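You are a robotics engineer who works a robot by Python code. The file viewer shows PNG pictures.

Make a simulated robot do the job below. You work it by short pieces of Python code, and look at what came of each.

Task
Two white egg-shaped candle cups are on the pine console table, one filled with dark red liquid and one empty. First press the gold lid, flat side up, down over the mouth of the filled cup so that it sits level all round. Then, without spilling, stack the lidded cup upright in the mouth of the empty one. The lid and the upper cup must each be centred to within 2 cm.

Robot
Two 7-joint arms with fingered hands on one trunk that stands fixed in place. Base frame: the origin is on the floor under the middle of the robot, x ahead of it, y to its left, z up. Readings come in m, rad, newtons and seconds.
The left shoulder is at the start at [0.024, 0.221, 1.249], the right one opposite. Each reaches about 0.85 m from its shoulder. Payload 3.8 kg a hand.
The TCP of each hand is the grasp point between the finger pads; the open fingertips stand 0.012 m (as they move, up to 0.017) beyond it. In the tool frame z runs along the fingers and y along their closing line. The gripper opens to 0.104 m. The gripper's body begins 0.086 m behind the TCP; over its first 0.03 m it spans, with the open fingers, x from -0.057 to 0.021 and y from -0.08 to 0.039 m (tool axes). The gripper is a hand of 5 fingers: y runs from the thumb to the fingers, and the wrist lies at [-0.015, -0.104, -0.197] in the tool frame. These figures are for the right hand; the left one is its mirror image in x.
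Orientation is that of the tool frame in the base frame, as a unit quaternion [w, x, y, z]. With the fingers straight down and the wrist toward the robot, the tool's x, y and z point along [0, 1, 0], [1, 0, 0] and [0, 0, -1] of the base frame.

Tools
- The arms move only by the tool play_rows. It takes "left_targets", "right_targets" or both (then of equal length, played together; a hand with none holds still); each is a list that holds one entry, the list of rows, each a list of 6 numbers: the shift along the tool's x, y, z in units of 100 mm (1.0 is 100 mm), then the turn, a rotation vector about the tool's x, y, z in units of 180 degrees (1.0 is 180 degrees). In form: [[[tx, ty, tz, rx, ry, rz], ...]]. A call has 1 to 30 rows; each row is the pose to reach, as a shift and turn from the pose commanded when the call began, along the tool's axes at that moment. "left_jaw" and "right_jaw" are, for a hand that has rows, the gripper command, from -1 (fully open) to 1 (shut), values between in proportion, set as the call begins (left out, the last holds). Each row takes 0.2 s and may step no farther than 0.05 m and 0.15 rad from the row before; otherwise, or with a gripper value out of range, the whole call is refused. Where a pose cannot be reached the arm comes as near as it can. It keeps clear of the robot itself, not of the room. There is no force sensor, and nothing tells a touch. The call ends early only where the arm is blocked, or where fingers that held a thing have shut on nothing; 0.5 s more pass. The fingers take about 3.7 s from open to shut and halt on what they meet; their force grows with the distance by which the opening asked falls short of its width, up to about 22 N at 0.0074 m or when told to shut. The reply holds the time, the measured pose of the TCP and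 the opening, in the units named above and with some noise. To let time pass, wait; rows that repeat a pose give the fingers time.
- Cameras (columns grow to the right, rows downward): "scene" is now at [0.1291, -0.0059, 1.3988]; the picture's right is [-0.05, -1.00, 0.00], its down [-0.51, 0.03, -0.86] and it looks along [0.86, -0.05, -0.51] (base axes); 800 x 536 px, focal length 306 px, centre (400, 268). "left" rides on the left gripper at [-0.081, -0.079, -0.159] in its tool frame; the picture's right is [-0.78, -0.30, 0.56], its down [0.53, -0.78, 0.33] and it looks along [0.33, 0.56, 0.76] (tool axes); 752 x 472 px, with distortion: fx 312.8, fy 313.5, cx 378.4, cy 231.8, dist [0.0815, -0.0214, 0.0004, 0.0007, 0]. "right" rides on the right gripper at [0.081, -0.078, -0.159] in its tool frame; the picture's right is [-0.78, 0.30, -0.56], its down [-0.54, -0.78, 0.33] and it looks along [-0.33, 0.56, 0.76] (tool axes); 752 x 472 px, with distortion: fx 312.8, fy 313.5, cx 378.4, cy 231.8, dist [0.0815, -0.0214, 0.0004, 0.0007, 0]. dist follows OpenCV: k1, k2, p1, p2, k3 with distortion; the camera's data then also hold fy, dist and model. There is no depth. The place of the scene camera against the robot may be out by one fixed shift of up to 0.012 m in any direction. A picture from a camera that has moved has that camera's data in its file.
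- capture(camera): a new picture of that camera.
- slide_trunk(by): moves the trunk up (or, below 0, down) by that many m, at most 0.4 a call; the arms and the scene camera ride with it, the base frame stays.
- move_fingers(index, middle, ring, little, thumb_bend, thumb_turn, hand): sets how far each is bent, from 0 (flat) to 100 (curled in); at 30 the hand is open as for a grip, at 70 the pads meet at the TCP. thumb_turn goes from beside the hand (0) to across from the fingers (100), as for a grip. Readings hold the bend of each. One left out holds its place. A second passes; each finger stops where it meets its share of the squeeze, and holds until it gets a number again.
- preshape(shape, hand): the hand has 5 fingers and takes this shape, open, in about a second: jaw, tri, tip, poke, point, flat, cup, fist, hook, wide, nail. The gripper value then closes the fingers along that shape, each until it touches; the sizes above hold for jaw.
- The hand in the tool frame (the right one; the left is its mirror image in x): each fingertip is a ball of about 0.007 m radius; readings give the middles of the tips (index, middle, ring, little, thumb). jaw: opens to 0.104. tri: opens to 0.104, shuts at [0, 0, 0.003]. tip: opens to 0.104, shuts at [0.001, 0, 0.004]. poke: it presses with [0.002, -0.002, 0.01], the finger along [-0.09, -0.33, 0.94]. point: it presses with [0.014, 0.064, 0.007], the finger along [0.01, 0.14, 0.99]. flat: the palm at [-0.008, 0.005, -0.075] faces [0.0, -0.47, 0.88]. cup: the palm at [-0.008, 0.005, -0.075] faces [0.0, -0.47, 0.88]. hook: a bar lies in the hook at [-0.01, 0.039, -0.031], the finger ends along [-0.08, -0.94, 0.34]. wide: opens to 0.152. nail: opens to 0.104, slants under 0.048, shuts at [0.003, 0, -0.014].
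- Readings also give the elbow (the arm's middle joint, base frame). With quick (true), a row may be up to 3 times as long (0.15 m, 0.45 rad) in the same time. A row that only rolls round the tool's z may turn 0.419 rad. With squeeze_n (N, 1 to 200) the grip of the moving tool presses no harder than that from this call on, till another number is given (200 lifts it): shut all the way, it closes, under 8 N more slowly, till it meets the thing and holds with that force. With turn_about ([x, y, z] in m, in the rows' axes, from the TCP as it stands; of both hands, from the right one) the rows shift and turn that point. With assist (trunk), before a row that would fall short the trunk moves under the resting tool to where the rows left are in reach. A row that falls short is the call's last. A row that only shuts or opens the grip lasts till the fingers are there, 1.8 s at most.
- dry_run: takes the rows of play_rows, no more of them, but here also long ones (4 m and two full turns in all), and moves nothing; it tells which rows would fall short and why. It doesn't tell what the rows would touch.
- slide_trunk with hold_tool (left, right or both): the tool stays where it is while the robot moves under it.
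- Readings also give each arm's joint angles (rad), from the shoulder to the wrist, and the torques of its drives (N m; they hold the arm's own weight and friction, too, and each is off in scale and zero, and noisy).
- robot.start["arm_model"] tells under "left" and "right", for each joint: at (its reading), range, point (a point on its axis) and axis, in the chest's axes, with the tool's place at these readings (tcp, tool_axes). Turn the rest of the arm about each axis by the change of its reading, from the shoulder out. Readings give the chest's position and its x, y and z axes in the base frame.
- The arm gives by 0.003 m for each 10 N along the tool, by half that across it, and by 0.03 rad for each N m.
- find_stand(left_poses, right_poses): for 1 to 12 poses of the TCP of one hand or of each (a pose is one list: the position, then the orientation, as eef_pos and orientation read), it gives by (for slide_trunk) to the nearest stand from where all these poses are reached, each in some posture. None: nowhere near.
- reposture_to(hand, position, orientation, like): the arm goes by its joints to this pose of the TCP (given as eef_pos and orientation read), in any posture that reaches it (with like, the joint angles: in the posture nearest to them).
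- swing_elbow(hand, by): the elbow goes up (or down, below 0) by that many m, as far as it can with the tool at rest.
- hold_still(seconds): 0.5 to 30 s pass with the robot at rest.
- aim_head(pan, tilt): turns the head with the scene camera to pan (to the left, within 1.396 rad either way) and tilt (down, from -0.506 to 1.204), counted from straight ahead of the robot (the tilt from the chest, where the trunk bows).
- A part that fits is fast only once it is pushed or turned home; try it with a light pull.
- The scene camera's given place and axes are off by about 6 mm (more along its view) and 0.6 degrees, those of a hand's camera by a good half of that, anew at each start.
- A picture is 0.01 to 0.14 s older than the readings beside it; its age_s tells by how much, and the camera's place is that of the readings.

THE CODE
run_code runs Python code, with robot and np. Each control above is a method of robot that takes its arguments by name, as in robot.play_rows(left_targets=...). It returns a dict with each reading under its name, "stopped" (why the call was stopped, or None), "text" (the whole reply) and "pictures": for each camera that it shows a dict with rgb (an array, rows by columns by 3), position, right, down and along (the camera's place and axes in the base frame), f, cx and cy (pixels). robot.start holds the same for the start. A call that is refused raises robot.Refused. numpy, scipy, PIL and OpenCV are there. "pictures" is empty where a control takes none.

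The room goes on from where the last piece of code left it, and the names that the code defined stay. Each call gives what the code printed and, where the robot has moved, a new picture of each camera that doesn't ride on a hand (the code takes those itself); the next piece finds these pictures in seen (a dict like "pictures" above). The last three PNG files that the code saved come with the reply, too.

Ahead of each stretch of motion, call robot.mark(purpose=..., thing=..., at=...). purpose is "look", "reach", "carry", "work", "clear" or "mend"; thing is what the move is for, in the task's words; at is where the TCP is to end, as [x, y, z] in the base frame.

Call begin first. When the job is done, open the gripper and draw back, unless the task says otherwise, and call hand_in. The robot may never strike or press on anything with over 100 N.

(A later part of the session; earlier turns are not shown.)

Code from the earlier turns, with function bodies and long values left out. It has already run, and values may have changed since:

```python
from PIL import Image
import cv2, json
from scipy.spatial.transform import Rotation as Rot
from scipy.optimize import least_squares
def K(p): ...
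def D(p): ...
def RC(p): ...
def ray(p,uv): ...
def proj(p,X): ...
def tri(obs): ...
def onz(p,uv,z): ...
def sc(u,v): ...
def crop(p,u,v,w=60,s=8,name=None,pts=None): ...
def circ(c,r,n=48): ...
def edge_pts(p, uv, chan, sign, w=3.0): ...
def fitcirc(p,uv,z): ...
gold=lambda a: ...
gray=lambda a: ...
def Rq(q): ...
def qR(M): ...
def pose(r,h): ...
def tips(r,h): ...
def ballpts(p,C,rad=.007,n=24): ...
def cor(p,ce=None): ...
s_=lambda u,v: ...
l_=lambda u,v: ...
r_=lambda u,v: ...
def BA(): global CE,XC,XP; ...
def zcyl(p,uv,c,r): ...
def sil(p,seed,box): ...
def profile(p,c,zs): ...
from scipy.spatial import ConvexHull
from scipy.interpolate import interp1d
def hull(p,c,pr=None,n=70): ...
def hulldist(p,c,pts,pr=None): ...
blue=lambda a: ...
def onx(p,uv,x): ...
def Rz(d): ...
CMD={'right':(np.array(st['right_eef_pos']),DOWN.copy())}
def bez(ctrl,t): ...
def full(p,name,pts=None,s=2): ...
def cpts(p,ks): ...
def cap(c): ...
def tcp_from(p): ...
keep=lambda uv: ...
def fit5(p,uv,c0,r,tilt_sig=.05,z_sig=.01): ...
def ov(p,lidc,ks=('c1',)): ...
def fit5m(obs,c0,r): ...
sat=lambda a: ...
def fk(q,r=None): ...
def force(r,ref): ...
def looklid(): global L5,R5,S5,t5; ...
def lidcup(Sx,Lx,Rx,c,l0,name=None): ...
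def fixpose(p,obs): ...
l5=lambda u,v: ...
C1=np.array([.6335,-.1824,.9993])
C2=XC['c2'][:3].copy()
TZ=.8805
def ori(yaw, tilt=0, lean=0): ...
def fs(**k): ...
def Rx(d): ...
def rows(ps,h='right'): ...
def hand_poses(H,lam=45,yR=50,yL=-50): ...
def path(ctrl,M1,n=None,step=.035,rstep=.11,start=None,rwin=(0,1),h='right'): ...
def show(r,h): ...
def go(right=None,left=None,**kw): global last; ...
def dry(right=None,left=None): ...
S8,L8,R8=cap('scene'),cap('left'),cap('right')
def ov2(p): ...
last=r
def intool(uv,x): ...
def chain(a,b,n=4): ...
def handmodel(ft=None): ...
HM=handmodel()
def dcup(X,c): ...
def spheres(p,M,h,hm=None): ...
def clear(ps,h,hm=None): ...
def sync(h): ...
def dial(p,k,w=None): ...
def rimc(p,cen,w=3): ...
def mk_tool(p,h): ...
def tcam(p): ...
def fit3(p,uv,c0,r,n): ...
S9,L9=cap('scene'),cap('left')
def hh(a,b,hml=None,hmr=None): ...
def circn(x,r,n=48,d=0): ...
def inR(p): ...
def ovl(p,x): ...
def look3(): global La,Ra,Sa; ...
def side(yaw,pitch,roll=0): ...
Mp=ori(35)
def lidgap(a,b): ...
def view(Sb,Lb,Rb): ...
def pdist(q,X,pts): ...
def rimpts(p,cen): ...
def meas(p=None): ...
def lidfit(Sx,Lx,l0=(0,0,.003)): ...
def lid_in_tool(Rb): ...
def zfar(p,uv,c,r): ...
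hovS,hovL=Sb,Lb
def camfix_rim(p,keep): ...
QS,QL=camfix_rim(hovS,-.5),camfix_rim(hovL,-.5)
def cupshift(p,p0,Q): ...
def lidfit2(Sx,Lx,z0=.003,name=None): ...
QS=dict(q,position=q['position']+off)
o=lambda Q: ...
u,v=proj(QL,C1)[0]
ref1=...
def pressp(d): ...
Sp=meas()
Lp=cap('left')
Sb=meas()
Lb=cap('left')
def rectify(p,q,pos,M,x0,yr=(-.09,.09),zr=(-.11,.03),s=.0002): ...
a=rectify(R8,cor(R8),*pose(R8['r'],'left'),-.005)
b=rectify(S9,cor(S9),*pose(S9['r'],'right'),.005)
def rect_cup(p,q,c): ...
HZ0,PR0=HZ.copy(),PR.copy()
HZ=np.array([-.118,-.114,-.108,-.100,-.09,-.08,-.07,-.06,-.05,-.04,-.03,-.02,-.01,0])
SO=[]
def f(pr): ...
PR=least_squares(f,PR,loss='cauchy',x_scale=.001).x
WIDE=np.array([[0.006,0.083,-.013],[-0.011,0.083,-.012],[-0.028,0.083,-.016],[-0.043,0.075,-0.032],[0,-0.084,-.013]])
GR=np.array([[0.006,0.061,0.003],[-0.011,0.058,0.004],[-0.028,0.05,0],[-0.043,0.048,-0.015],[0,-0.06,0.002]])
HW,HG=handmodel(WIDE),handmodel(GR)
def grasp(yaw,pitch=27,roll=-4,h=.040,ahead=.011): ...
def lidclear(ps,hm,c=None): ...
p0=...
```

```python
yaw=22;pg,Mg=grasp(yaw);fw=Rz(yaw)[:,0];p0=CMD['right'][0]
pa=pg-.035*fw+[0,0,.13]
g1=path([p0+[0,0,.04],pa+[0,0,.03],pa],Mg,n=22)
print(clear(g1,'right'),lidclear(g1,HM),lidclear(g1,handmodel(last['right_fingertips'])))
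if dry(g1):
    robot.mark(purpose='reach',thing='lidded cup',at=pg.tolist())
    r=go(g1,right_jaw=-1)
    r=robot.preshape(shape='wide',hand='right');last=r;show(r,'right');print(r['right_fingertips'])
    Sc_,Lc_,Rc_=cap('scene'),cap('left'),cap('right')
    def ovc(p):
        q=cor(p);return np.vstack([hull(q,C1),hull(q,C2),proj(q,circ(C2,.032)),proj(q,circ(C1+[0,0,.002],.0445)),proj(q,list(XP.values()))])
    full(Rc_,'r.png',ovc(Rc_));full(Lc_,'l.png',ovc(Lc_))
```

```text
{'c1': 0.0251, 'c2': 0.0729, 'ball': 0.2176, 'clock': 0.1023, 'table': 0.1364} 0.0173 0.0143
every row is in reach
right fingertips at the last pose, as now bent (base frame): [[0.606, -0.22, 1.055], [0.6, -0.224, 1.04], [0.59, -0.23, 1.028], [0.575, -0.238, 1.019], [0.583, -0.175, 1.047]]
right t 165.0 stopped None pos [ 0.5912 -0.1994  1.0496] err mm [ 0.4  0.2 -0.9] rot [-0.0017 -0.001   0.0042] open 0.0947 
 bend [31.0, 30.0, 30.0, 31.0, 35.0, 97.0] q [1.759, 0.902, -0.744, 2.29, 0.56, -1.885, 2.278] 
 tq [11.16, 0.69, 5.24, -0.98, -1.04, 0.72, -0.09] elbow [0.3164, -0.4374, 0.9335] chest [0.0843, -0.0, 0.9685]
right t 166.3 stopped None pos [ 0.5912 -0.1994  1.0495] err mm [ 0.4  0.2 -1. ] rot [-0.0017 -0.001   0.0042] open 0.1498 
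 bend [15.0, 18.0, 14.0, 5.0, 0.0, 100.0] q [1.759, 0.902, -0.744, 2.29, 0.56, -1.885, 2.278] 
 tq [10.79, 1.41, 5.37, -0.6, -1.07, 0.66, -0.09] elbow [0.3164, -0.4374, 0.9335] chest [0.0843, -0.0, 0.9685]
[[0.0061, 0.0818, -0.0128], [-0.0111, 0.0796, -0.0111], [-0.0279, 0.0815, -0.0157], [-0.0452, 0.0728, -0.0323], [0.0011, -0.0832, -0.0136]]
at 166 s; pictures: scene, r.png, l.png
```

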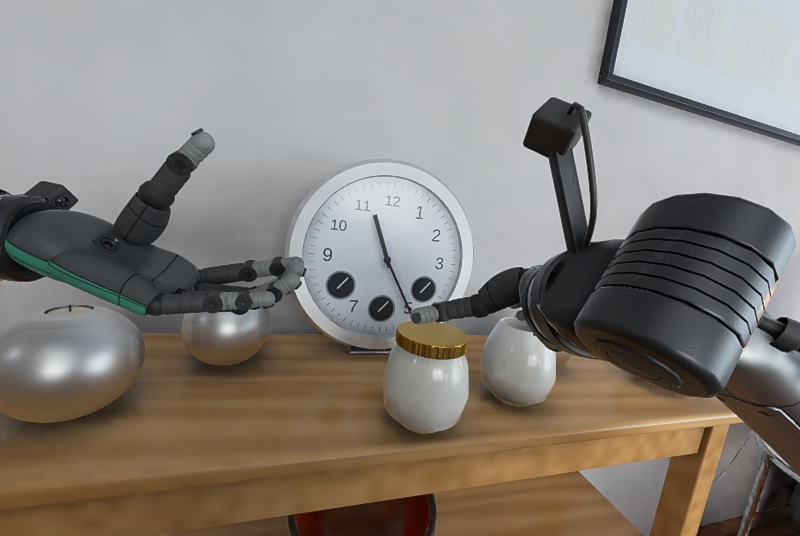

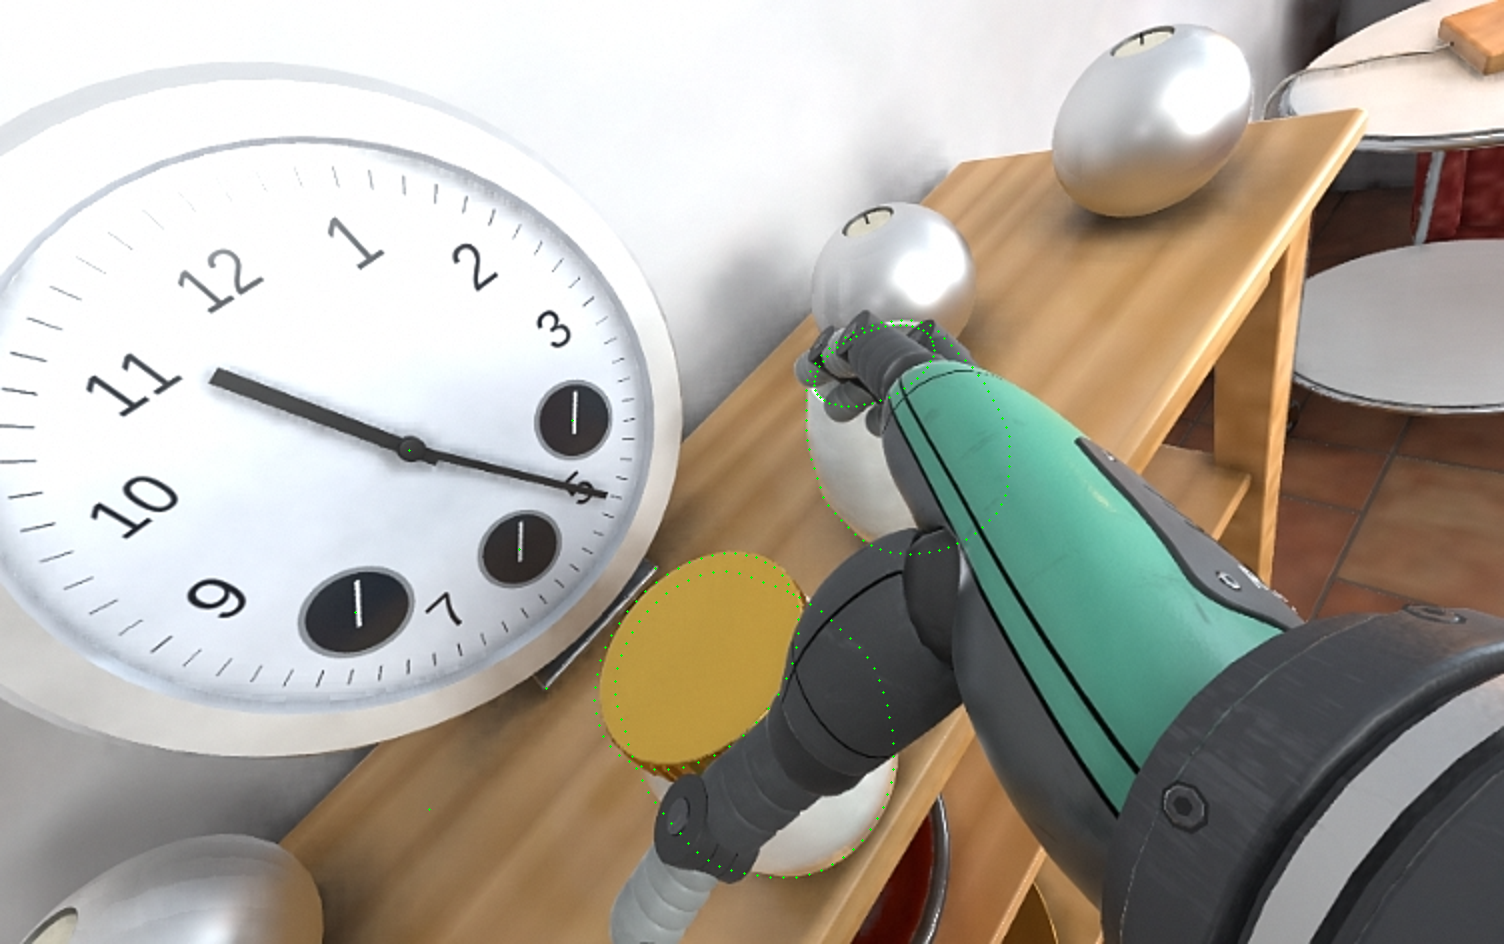

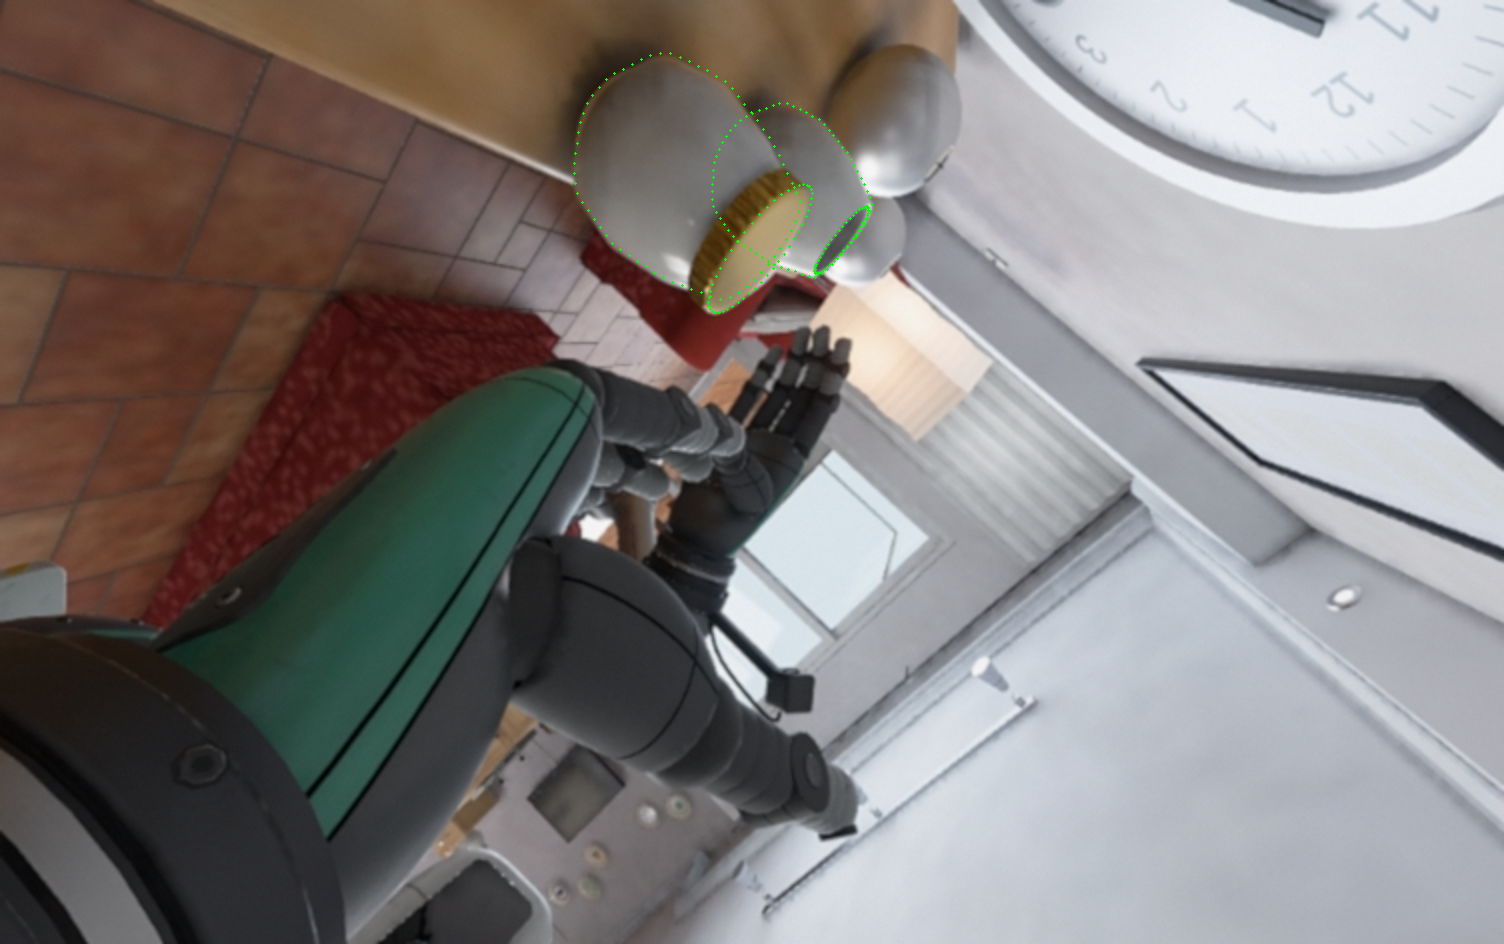

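```python
S_pre,L_pre,R_pre=Sc_,Lc_,Rc_
g2=path([pg-.033*fw+[0,0,.04],pg-.02*fw+[0,0,.006],pg],Mg,n=11)
print(clear(g2,'right',HW),lidclear(g2,HW))
if dry(g2+[(pg+[0,0,.14],Mg),(pg+C2-C1+[0,0,.14],Mg),(pg+C2-C1+[0,0,.11],Mg),(pg+C2-C1+[0,0,.12]-.09*fw,Mg)]):
    r=go(g2);refc=r
    Sc_,Lc_,Rc_=cap('scene'),cap('left'),cap('right')
    def viewc(cen=None):
        cen=C1 if cen is None else cen
        o=lambda p:np.vstack([hull(cor(p),cen),proj(cor(p),circ(cen+[0,0,.002],.0445))])
        u,v=proj(cor(Lc_),cen-[0,0,.055])[0];u2,v2=proj(cor(Sc_),cen-[0,0,.055])[0]
        Image.fromarray(np.hstack([crop(Sc_,u2+5,v2,70,6,pts=o(Sc_)),crop(Lc_,u,v+5,84,5,pts=o(Lc_))])).save('a.png');full(Rc_,'r.png',o(Rc_))
    viewc()
```

```text
{'c1': 0.0088, 'c2': 0.0233, 'ball': 0.2026, 'clock': 0.1616, 'table': 0.014} 0.0296
every row is in reach
right fingertips at the last pose, as now bent (base frame): [[0.599, -0.466, 1.057], [0.594, -0.467, 1.041], [0.584, -0.475, 1.028], [0.56, -0.477, 1.02], [0.531, -0.317, 1.041]]
right t 169.0 stopped None pos [ 0.6228 -0.1872  0.9201] err mm [-0.5 -0.7 -0.4] rot [-0.0024 -0.0012  0.0015] open 0.1517 
 bend [14.0, 16.0, 12.0, 0.0, 0.0, 100.0] q [1.491, 0.974, -0.946, 2.334, 0.264, -1.676, 2.471] 
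 tq [10.37, 1.95, 6.46, 1.39, -1.26, 0.55, -0.08] elbow [0.2899, -0.4473, 0.8827] chest [0.0844, -0.0, 0.9687]
at 169 s; pictures: scene, a.png, r.png
```

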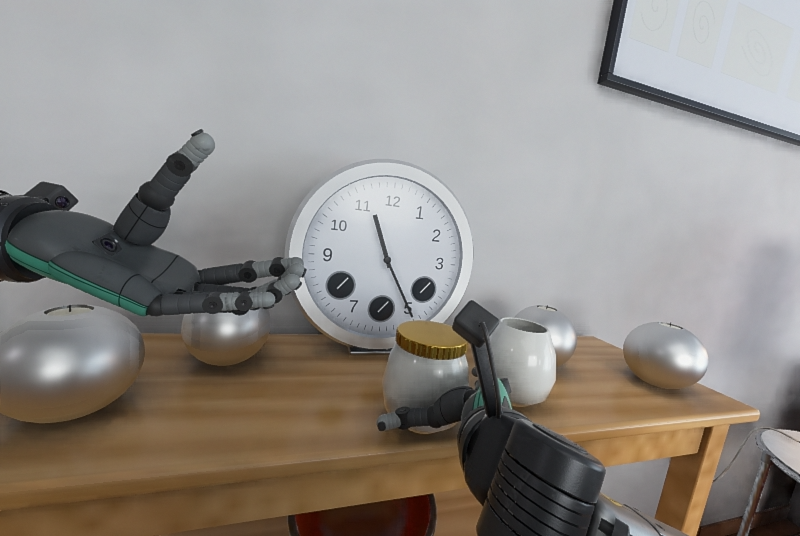

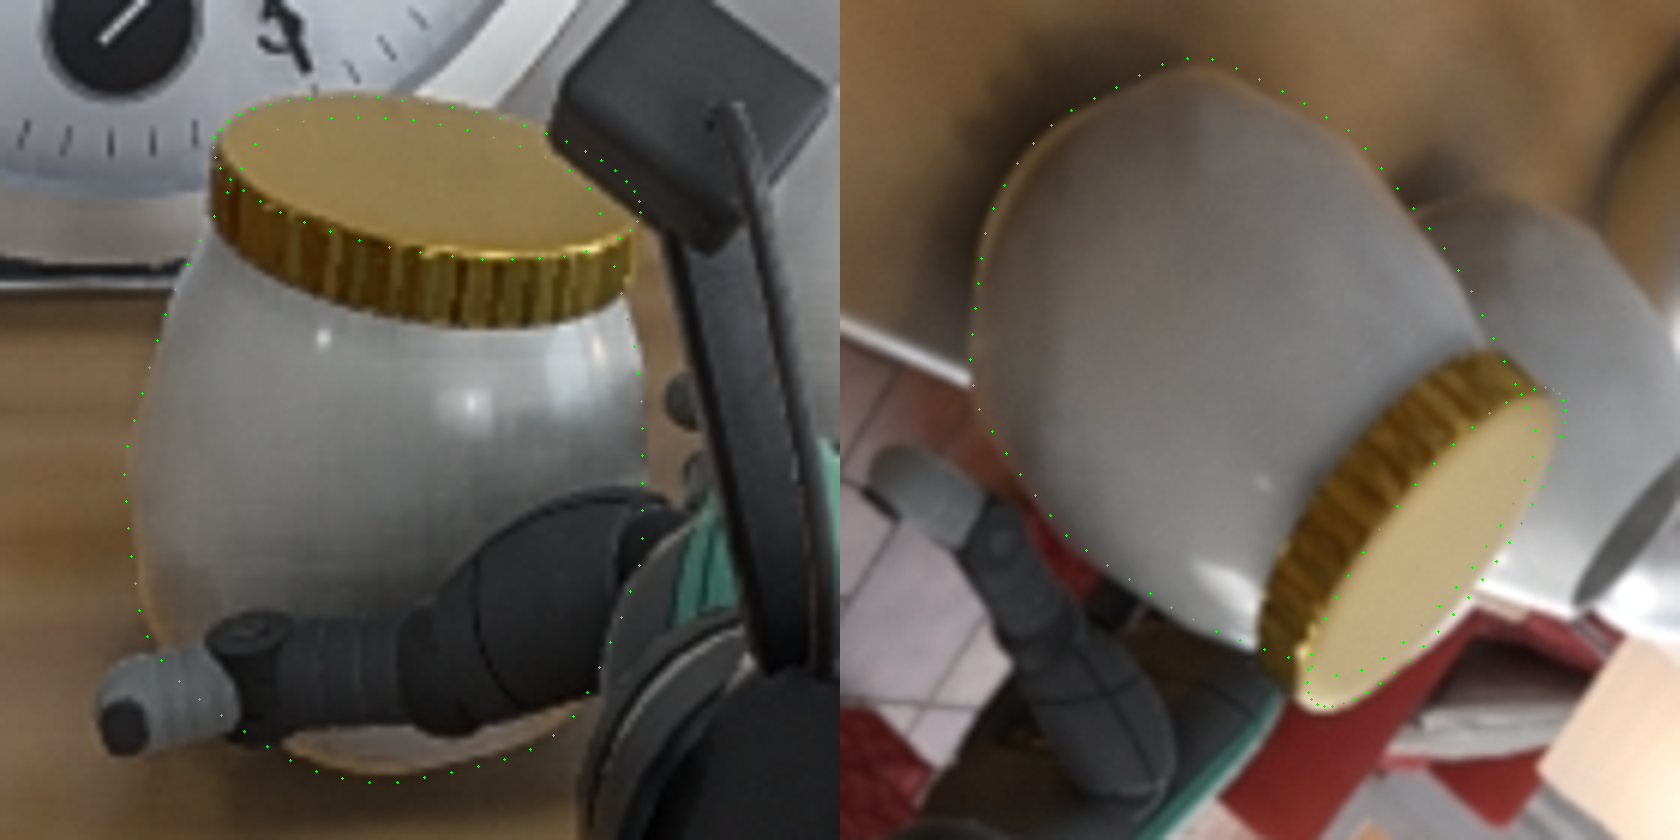

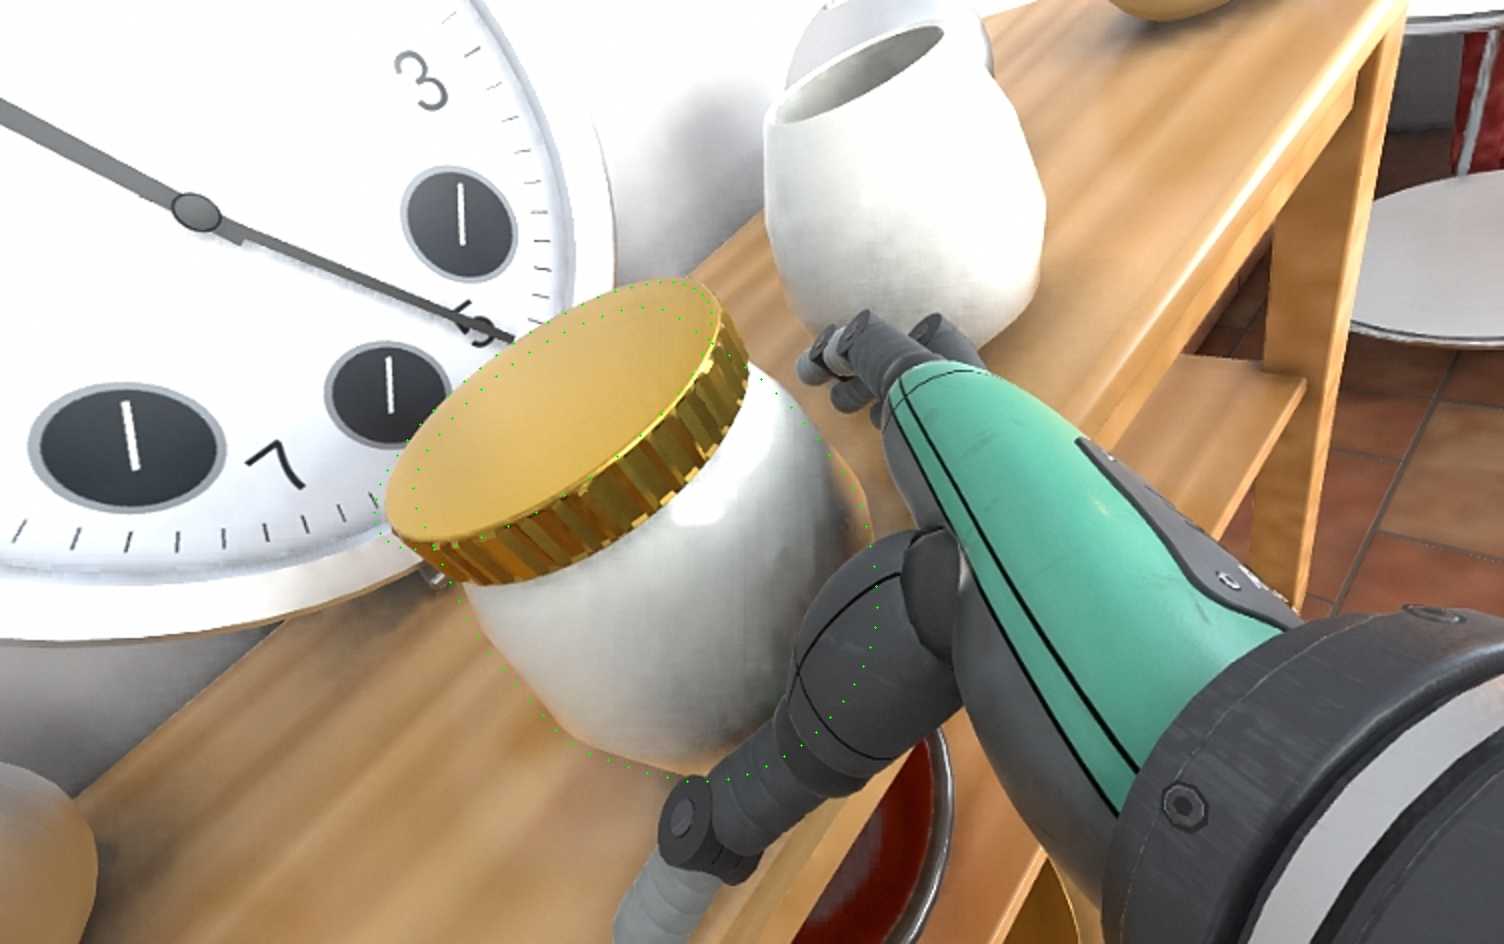

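```python
open_imgs=(Sc_,Lc_,Rc_)
r=go([CMD['right']]*4,right_jaw=-.15);print(force(r,refc),r['right_fingertips'])
Sc_,Lc_,Rc_=cap('scene'),cap('left'),cap('right');viewc();closed_imgs=(Sc_,Lc_,Rc_)
T_=tips(r,'right');print('h',T_[:,2]-TZ,'gap',dcup(T_,C1))
```

```text
right t 171.5 stopped None pos [ 0.6221 -0.187   0.9218] err mm [-1.2 -0.5  1.3] rot [ 0.0005 -0.0042 -0.0021] open 0.0921 
 bend [33.0, 41.0, 42.0, 43.0, 7.0, 99.0] q [1.491, 0.97, -0.944, 2.337, 0.26, -1.686, 2.475] 
 tq [10.41, 1.24, 5.37, 1.29, -0.63, 0.97, -0.11] elbow [0.2907, -0.4453, 0.8843] chest [0.0828, 0.0007, 0.969]
[ 2.1085  2.3487 -2.0993] [[0.0066, 0.0545, 0.0035], [-0.0107, 0.0449, 0.0034], [-0.0281, 0.0438, 0.0008], [-0.0422, 0.0447, -0.0127], [-0.0008, -0.0584, 0.0008]]
h [0.0491 0.0331 0.0187 0.0123 0.0365] gap [-0.0014 -0.0053  0.0019  0.0152  0.0064]
at 171 s; pictures: scene, a.png, r.png
```

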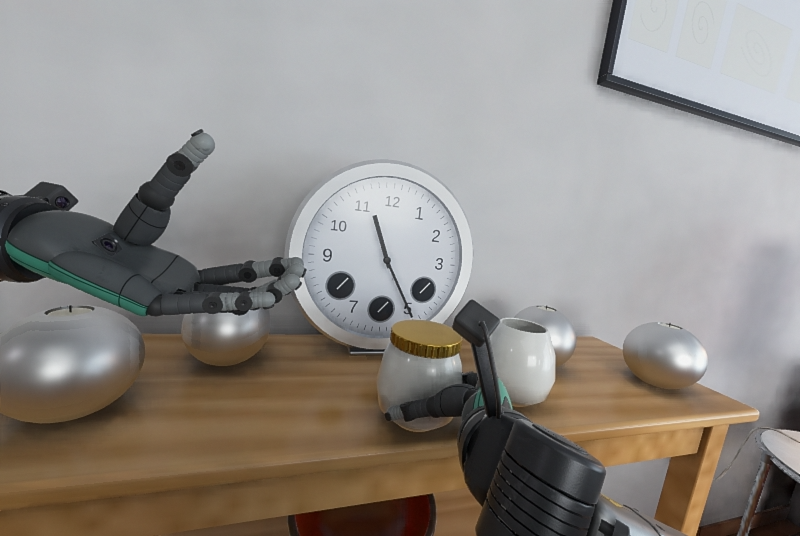

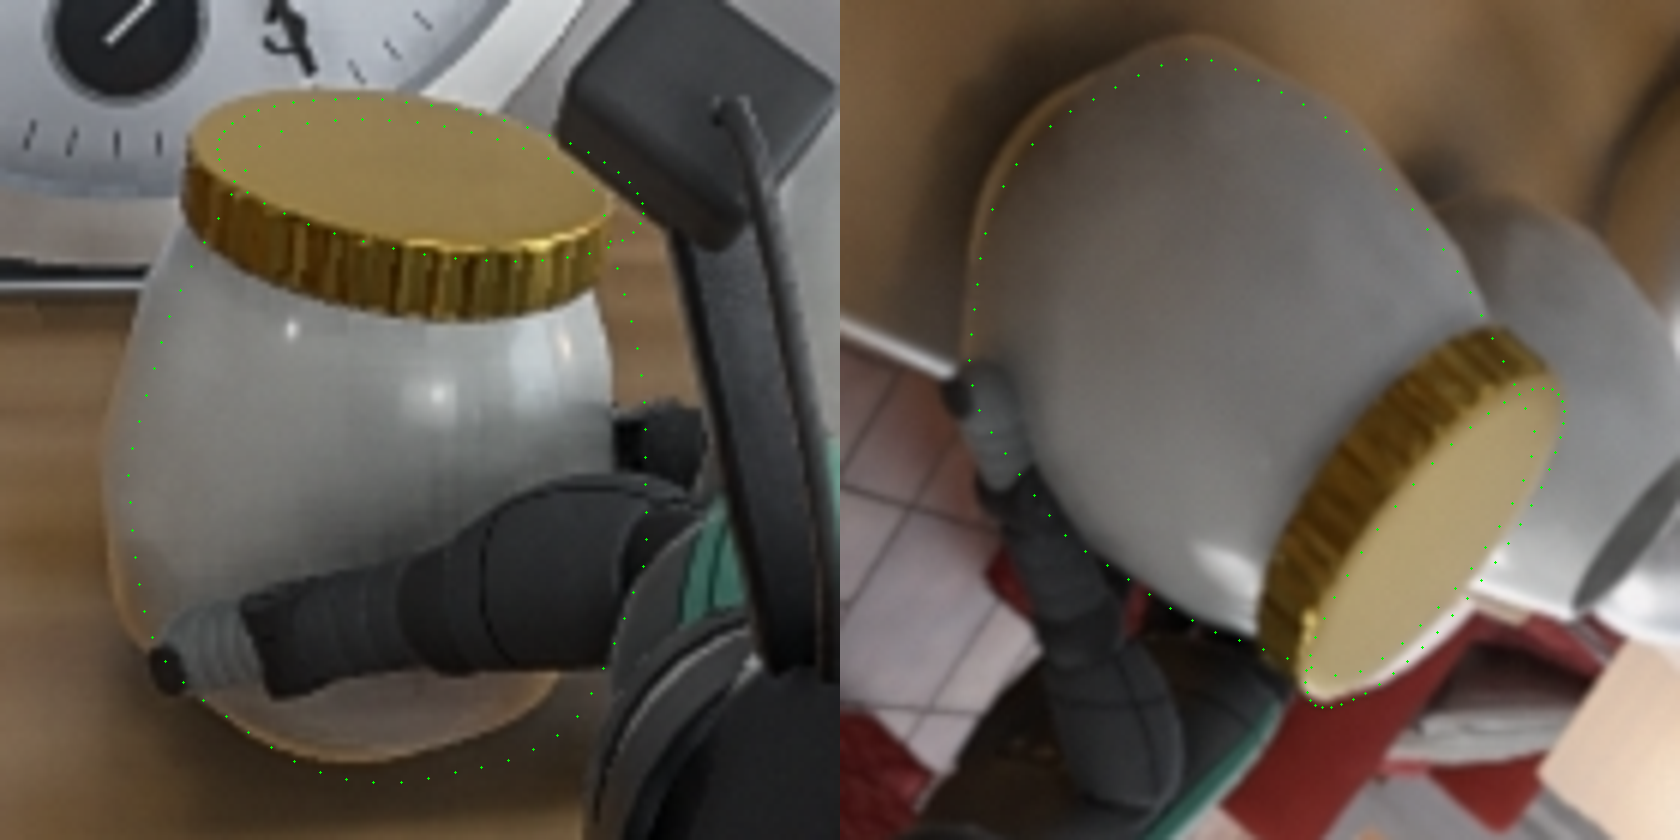

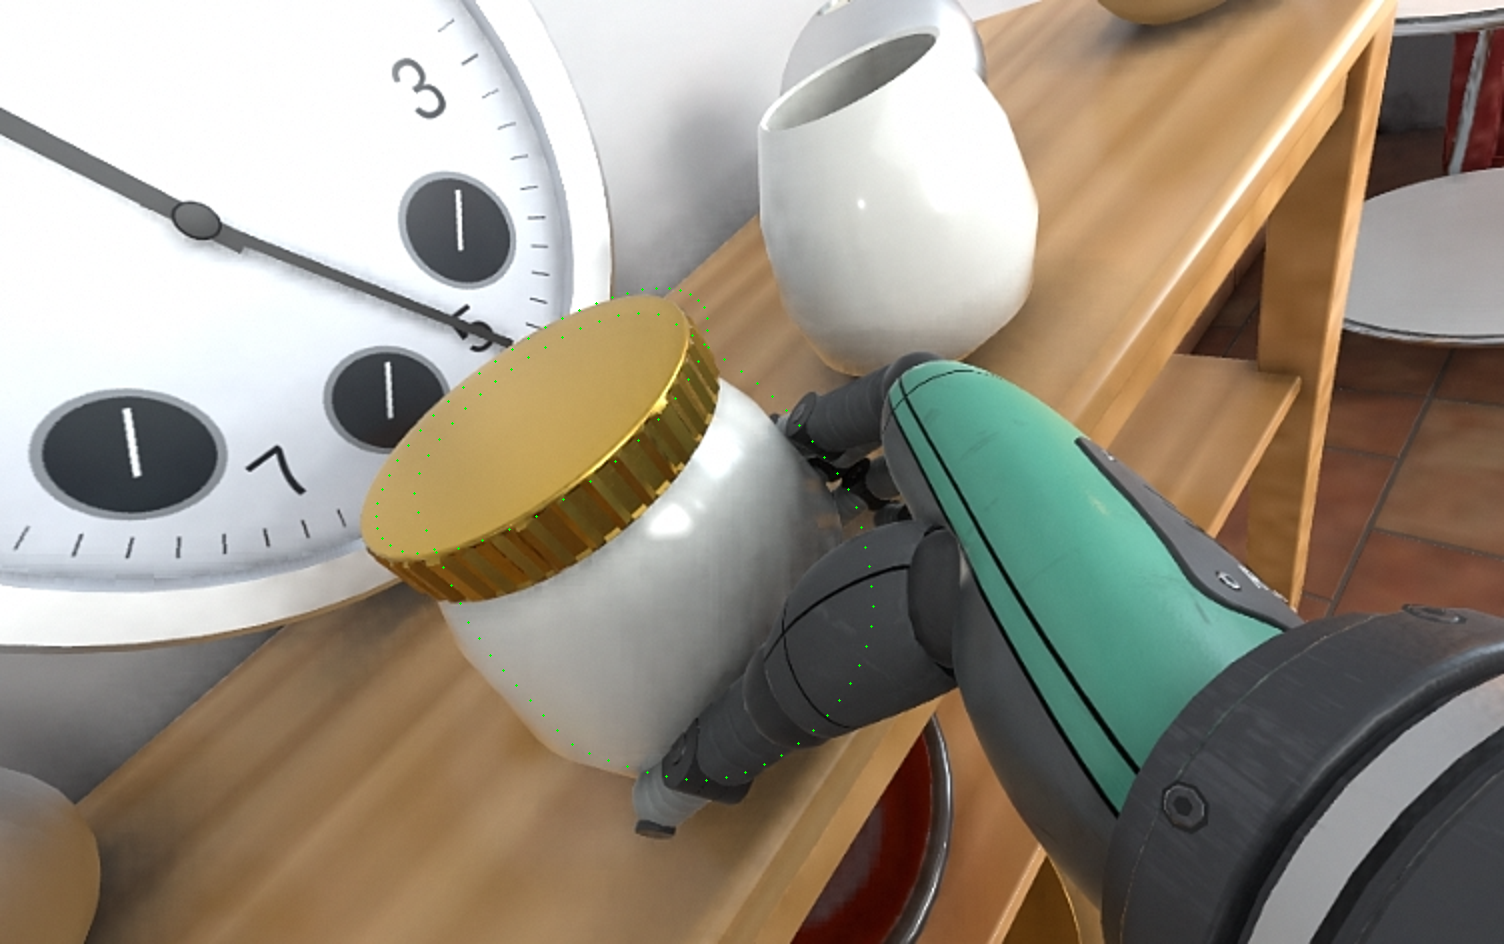

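```python
import inspect
Sc_=cap('scene');Lc_=cap('left');Rc_=cap('right')
from PIL import Image
Image.fromarray(Sc_['rgb']).save('s.png');Image.fromarray(Lc_['rgb']).save('l.png');Image.fromarray(Rc_['rgb']).save('r.png')
```

```text
at 171 s; pictures: s.png, l.png, r.png
```

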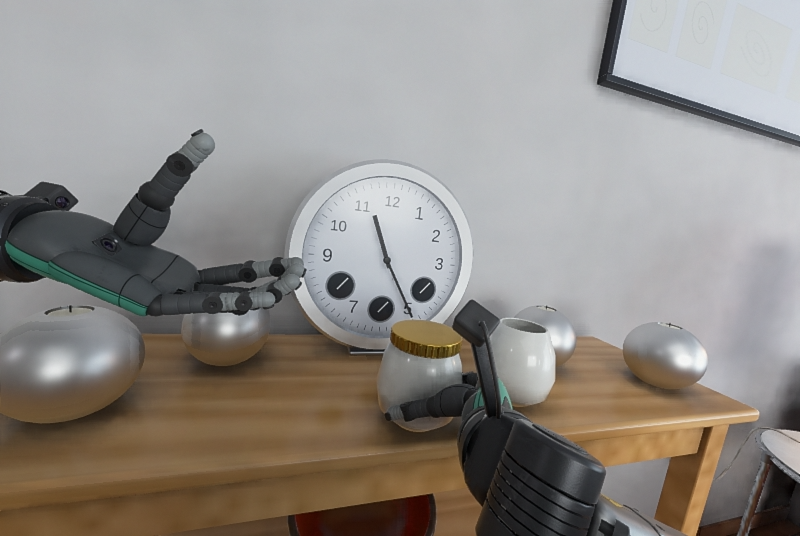

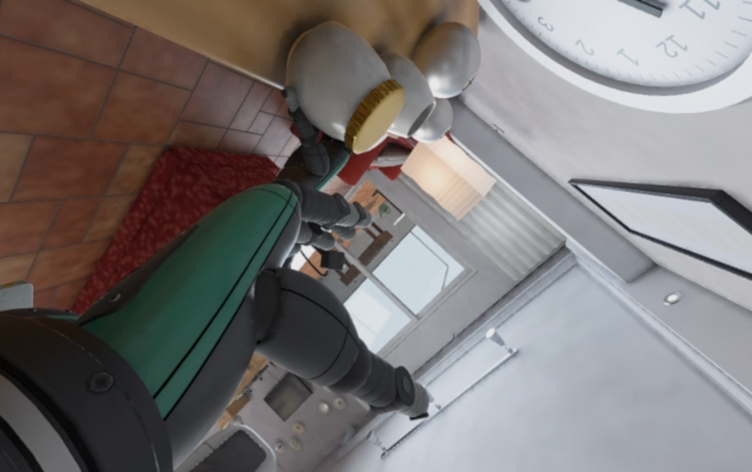

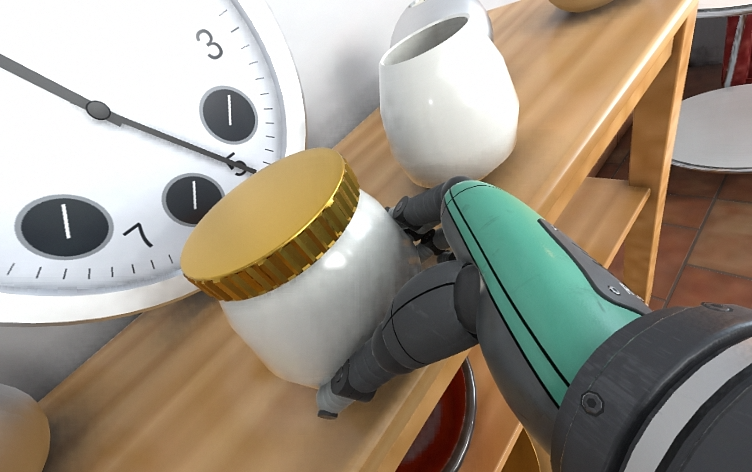

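```python
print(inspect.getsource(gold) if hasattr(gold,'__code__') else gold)
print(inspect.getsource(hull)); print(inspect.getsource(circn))
print([type(x) for x in open_imgs])
pR,MR=pose(Rc_['r'],'right');print(pR,Rot.from_matrix(Mg.T@MR).as_rotvec(degrees=True))
def lidsil(q,c,n=np.array([0,0,1.]),N=120):
    X=np.vstack([circn(c,.0445,n,N),circn(c-.015*n,.0445,n,N)])
    uv=proj(q,X);hl=cv2.convexHull(uv.astype(np.float32)).reshape(-1,2)
    return hl
for nm,im in (('open',open_imgs[2]),('now',Rc_)):
    q=tcam(im);p0,M0=pose(im['r'],'right')
    c=M0.T@(C1+[0,0,.002]-p0);n=M0.T@[0,0,1.]
    crop(im,290,240,130,3,nm+'.png',np.vstack([proj(q,circn(c,.0445,n,80)),proj(q,circn(c-.015*n,.0445,n,80))]))
```

```text
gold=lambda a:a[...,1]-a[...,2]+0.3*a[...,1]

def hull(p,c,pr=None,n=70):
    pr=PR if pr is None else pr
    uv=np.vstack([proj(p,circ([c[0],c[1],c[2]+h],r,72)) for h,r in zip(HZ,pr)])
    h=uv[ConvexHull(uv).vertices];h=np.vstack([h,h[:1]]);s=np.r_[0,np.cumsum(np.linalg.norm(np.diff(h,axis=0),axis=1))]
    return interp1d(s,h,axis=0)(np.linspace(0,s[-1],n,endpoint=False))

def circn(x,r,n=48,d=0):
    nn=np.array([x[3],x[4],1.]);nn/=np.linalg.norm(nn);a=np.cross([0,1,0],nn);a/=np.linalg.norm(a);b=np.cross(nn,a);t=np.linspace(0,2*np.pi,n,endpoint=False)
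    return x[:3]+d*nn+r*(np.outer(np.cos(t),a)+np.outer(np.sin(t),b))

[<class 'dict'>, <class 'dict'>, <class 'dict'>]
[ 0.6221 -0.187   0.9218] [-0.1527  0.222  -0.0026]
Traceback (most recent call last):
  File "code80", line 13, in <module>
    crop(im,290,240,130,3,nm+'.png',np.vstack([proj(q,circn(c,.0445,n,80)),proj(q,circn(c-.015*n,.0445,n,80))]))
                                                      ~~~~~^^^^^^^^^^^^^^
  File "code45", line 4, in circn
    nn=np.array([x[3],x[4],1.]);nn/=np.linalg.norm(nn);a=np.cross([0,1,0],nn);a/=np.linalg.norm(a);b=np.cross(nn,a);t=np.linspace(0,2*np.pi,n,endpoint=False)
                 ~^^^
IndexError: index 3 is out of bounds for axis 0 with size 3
at 171 s; pictures: none, as the robot has not moved
```

```python
def wcam(im,P=None):
    # hand camera put into the base frame with a given (noise-free) tool pose
    q=tcam(im);p0,M0=P if P is not None else pose(im['r'],im['name'])
    w=dict(q);w['position']=p0+M0@q['position'];w['right'],w['down'],w['along']=RC(q)@M0.T;return w
def meanpose(h,n=8):
    ps=[pose(cap('scene')['r'],h) for _ in range(n)]
    return np.mean([p for p,_ in ps],0),Rot.from_matrix([M for _,M in ps]).mean().as_matrix()
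PRm=meanpose('right');print(PRm[0],pg,Rot.from_matrix(Mg.T@PRm[1]).as_rotvec(degrees=True))
ims=[]
for nm,im in (('open',open_imgs[2]),('now',Rc_)):
    q=wcam(im,(pg,Mg));x=np.r_[C1+[0,0,.002],0,0]
    ims.append(crop(im,290,240,130,3,None,np.vstack([proj(q,circn(x,.0445,80)),proj(q,circn(x,.0445,80,-.015)),hull(q,C1)])))
Image.fromarray(np.hstack(ims)).save('a.png')
```

```text
[ 0.6221 -0.187   0.9218] [ 0.6233 -0.1865  0.9205] [-0.1527  0.222  -0.0026]
at 171 s; pictures: a.png
```

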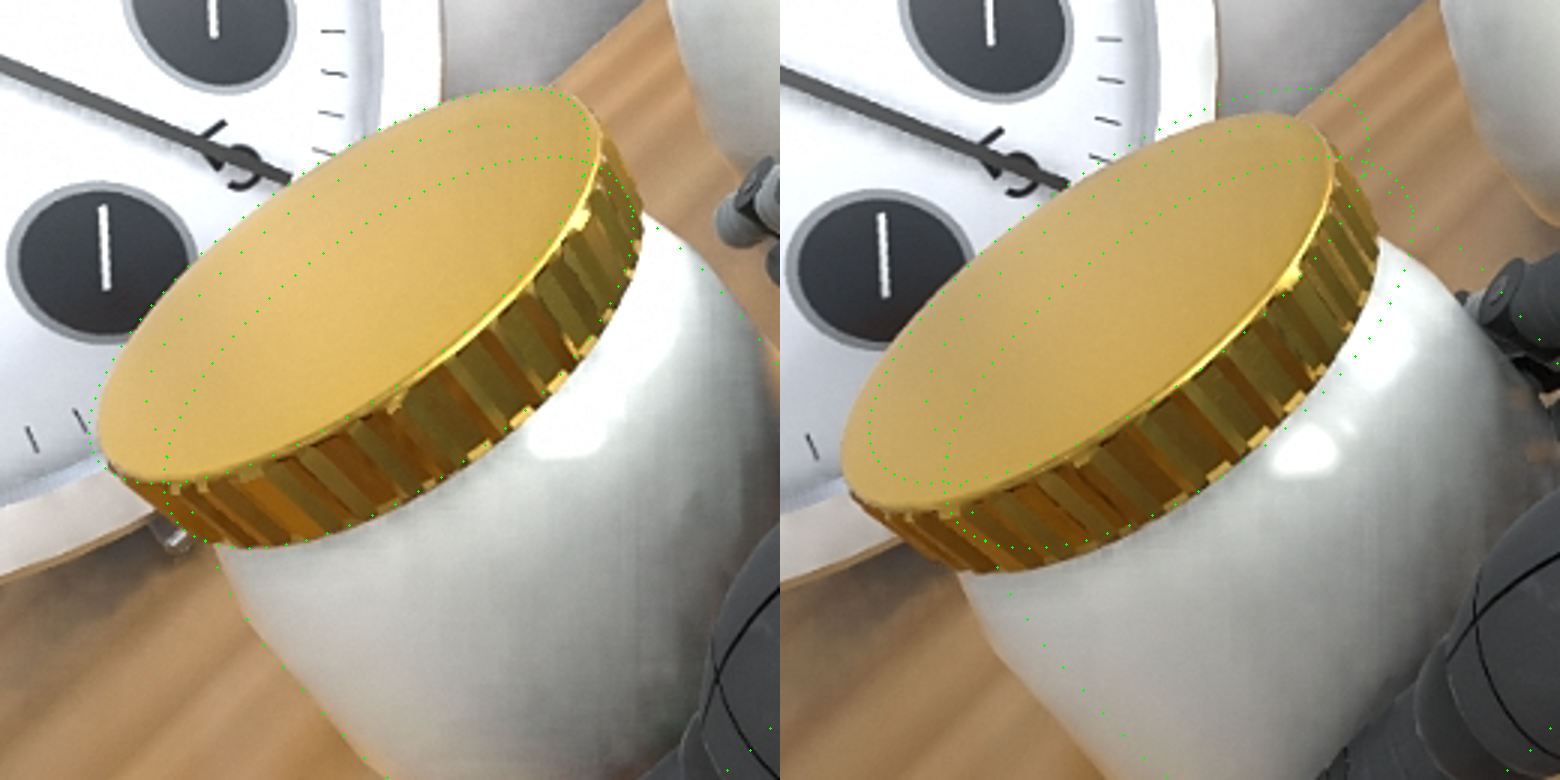

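```python
from scipy.optimize import minimize
def lidhull(q,x,n=90):
    uv=np.vstack([proj(q,circn(x,.0445,96)),proj(q,circn(x,.0445,96,-.015))])
    h=uv[ConvexHull(uv).vertices];h=np.vstack([h,h[:1]]);s=np.r_[0,np.cumsum(np.linalg.norm(np.diff(h,axis=0),axis=1))]
    return interp1d(s,h,axis=0)(np.linspace(0,s[-1],n,endpoint=False))
def sdist(poly,pts):
    P=poly.astype(np.float32).reshape(-1,1,2)
    a=poly;b=np.roll(poly,-1,0);e=b-a;nn=np.c_[e[:,1],-e[:,0]];nn/=np.linalg.norm(nn,axis=1)[:,None]
    if np.mean(np.sum(nn*(a-a.mean(0)),1))<0:nn=-nn
    return np.einsum('ijk,jk->ij',pts[:,None]-a[None],nn).max(1)
yel=lambda a:(a[...,1]-a[...,2])/(a[...,1]+a[...,2]+30)
def fitlid(qs,x0,free=(0,1,2),w=(4,2)):
    x=np.array(x0,float);free=list(free)
    for ww in w:
        E=[edge_pts(q,lidhull(q,x),yel,-1,ww) for q in qs]
        def f(y):
            z=x.copy();z[free]=y
            return np.concatenate([sdist(lidhull(q,z,300),e) for q,e in zip(qs,E)])/.4
        o=least_squares(f,x[free],loss='soft_l1',x_scale=.001,diff_step=None,jac='3-point')
        x[free]=o.x
    return x,np.sqrt(np.median(o.fun**2))*.4
qo=wcam(open_imgs[2],(pg,Mg));qn=wcam(Rc_,(pg,Mg))
xo,eo=fitlid([qo],np.r_[C1+[0,0,.002],0,0]);print(xo,eo)
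xn,en=fitlid([qn],np.r_[C1+[-.002,.009,.002],0,0]);print(xn,en)
xo5,eo=fitlid([qo],xo,range(5),(2,));xn5,en=fitlid([qn],xn,range(5),(2,));print(xo5,eo,xn5,en)
lf=Rz(22)[:,1]
for x in (xo,xn,xo5,xn5):print('ahead',(x[:3]-pg)@fw,'left',(x[:3]-pg)@lf,'up',x[2]-pg[2])
for nm,S,L in (('open',open_imgs[0],open_imgs[1]),('now',Sc_,Lc_)):
    x,e=fitlid([cor(S),cor(L)],xo if nm=='open' else xn,(0,1,2),(3,2));print(nm,x,e)
ims=[crop(q,290,240,130,3,None,np.vstack([lidhull(q,x),proj(q,circn(x,.0445,80)),hull(q,x[:3]-[0,0,.002])])) for q,x in ((qo,xo),(qn,xn))]
Image.fromarray(np.hstack(ims)).save('a.png')
crop(Rc_,410,240,50,9,'b.png');crop(Rc_,345,385,50,9,'c.png')
```

```text
[ 0.6326 -0.183   1.0012  0.      0.    ] 0.4609774389158579
[ 0.6334 -0.1737  1.0017  0.      0.    ] 0.8724374470509292
[ 0.6324 -0.183   1.0012  0.0001 -0.0028] 0.47431772202054456 [ 0.6324 -0.1736  1.0024  0.0245  0.0058] 0.3998635684791458
ahead 0.009973499062664638 left -0.0002493632907886147 up 0.08066008240050093
ahead 0.014141516165212933 left 0.008152867772075538 up 0.0811759813133931
ahead 0.009775897103301161 left -0.00019279024232311476 up 0.0807365002565098
ahead 0.013313720669560847 left 0.00860656175887939 up 0.08192459108423844
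open [ 0.6321 -0.1816  1.002   0.      0.    ] 1.1678504277150565
now [ 0.6366 -0.177   1.0019  0.      0.    ] 1.0265688072798704
at 171 s; pictures: a.png, b.png, c.png
```

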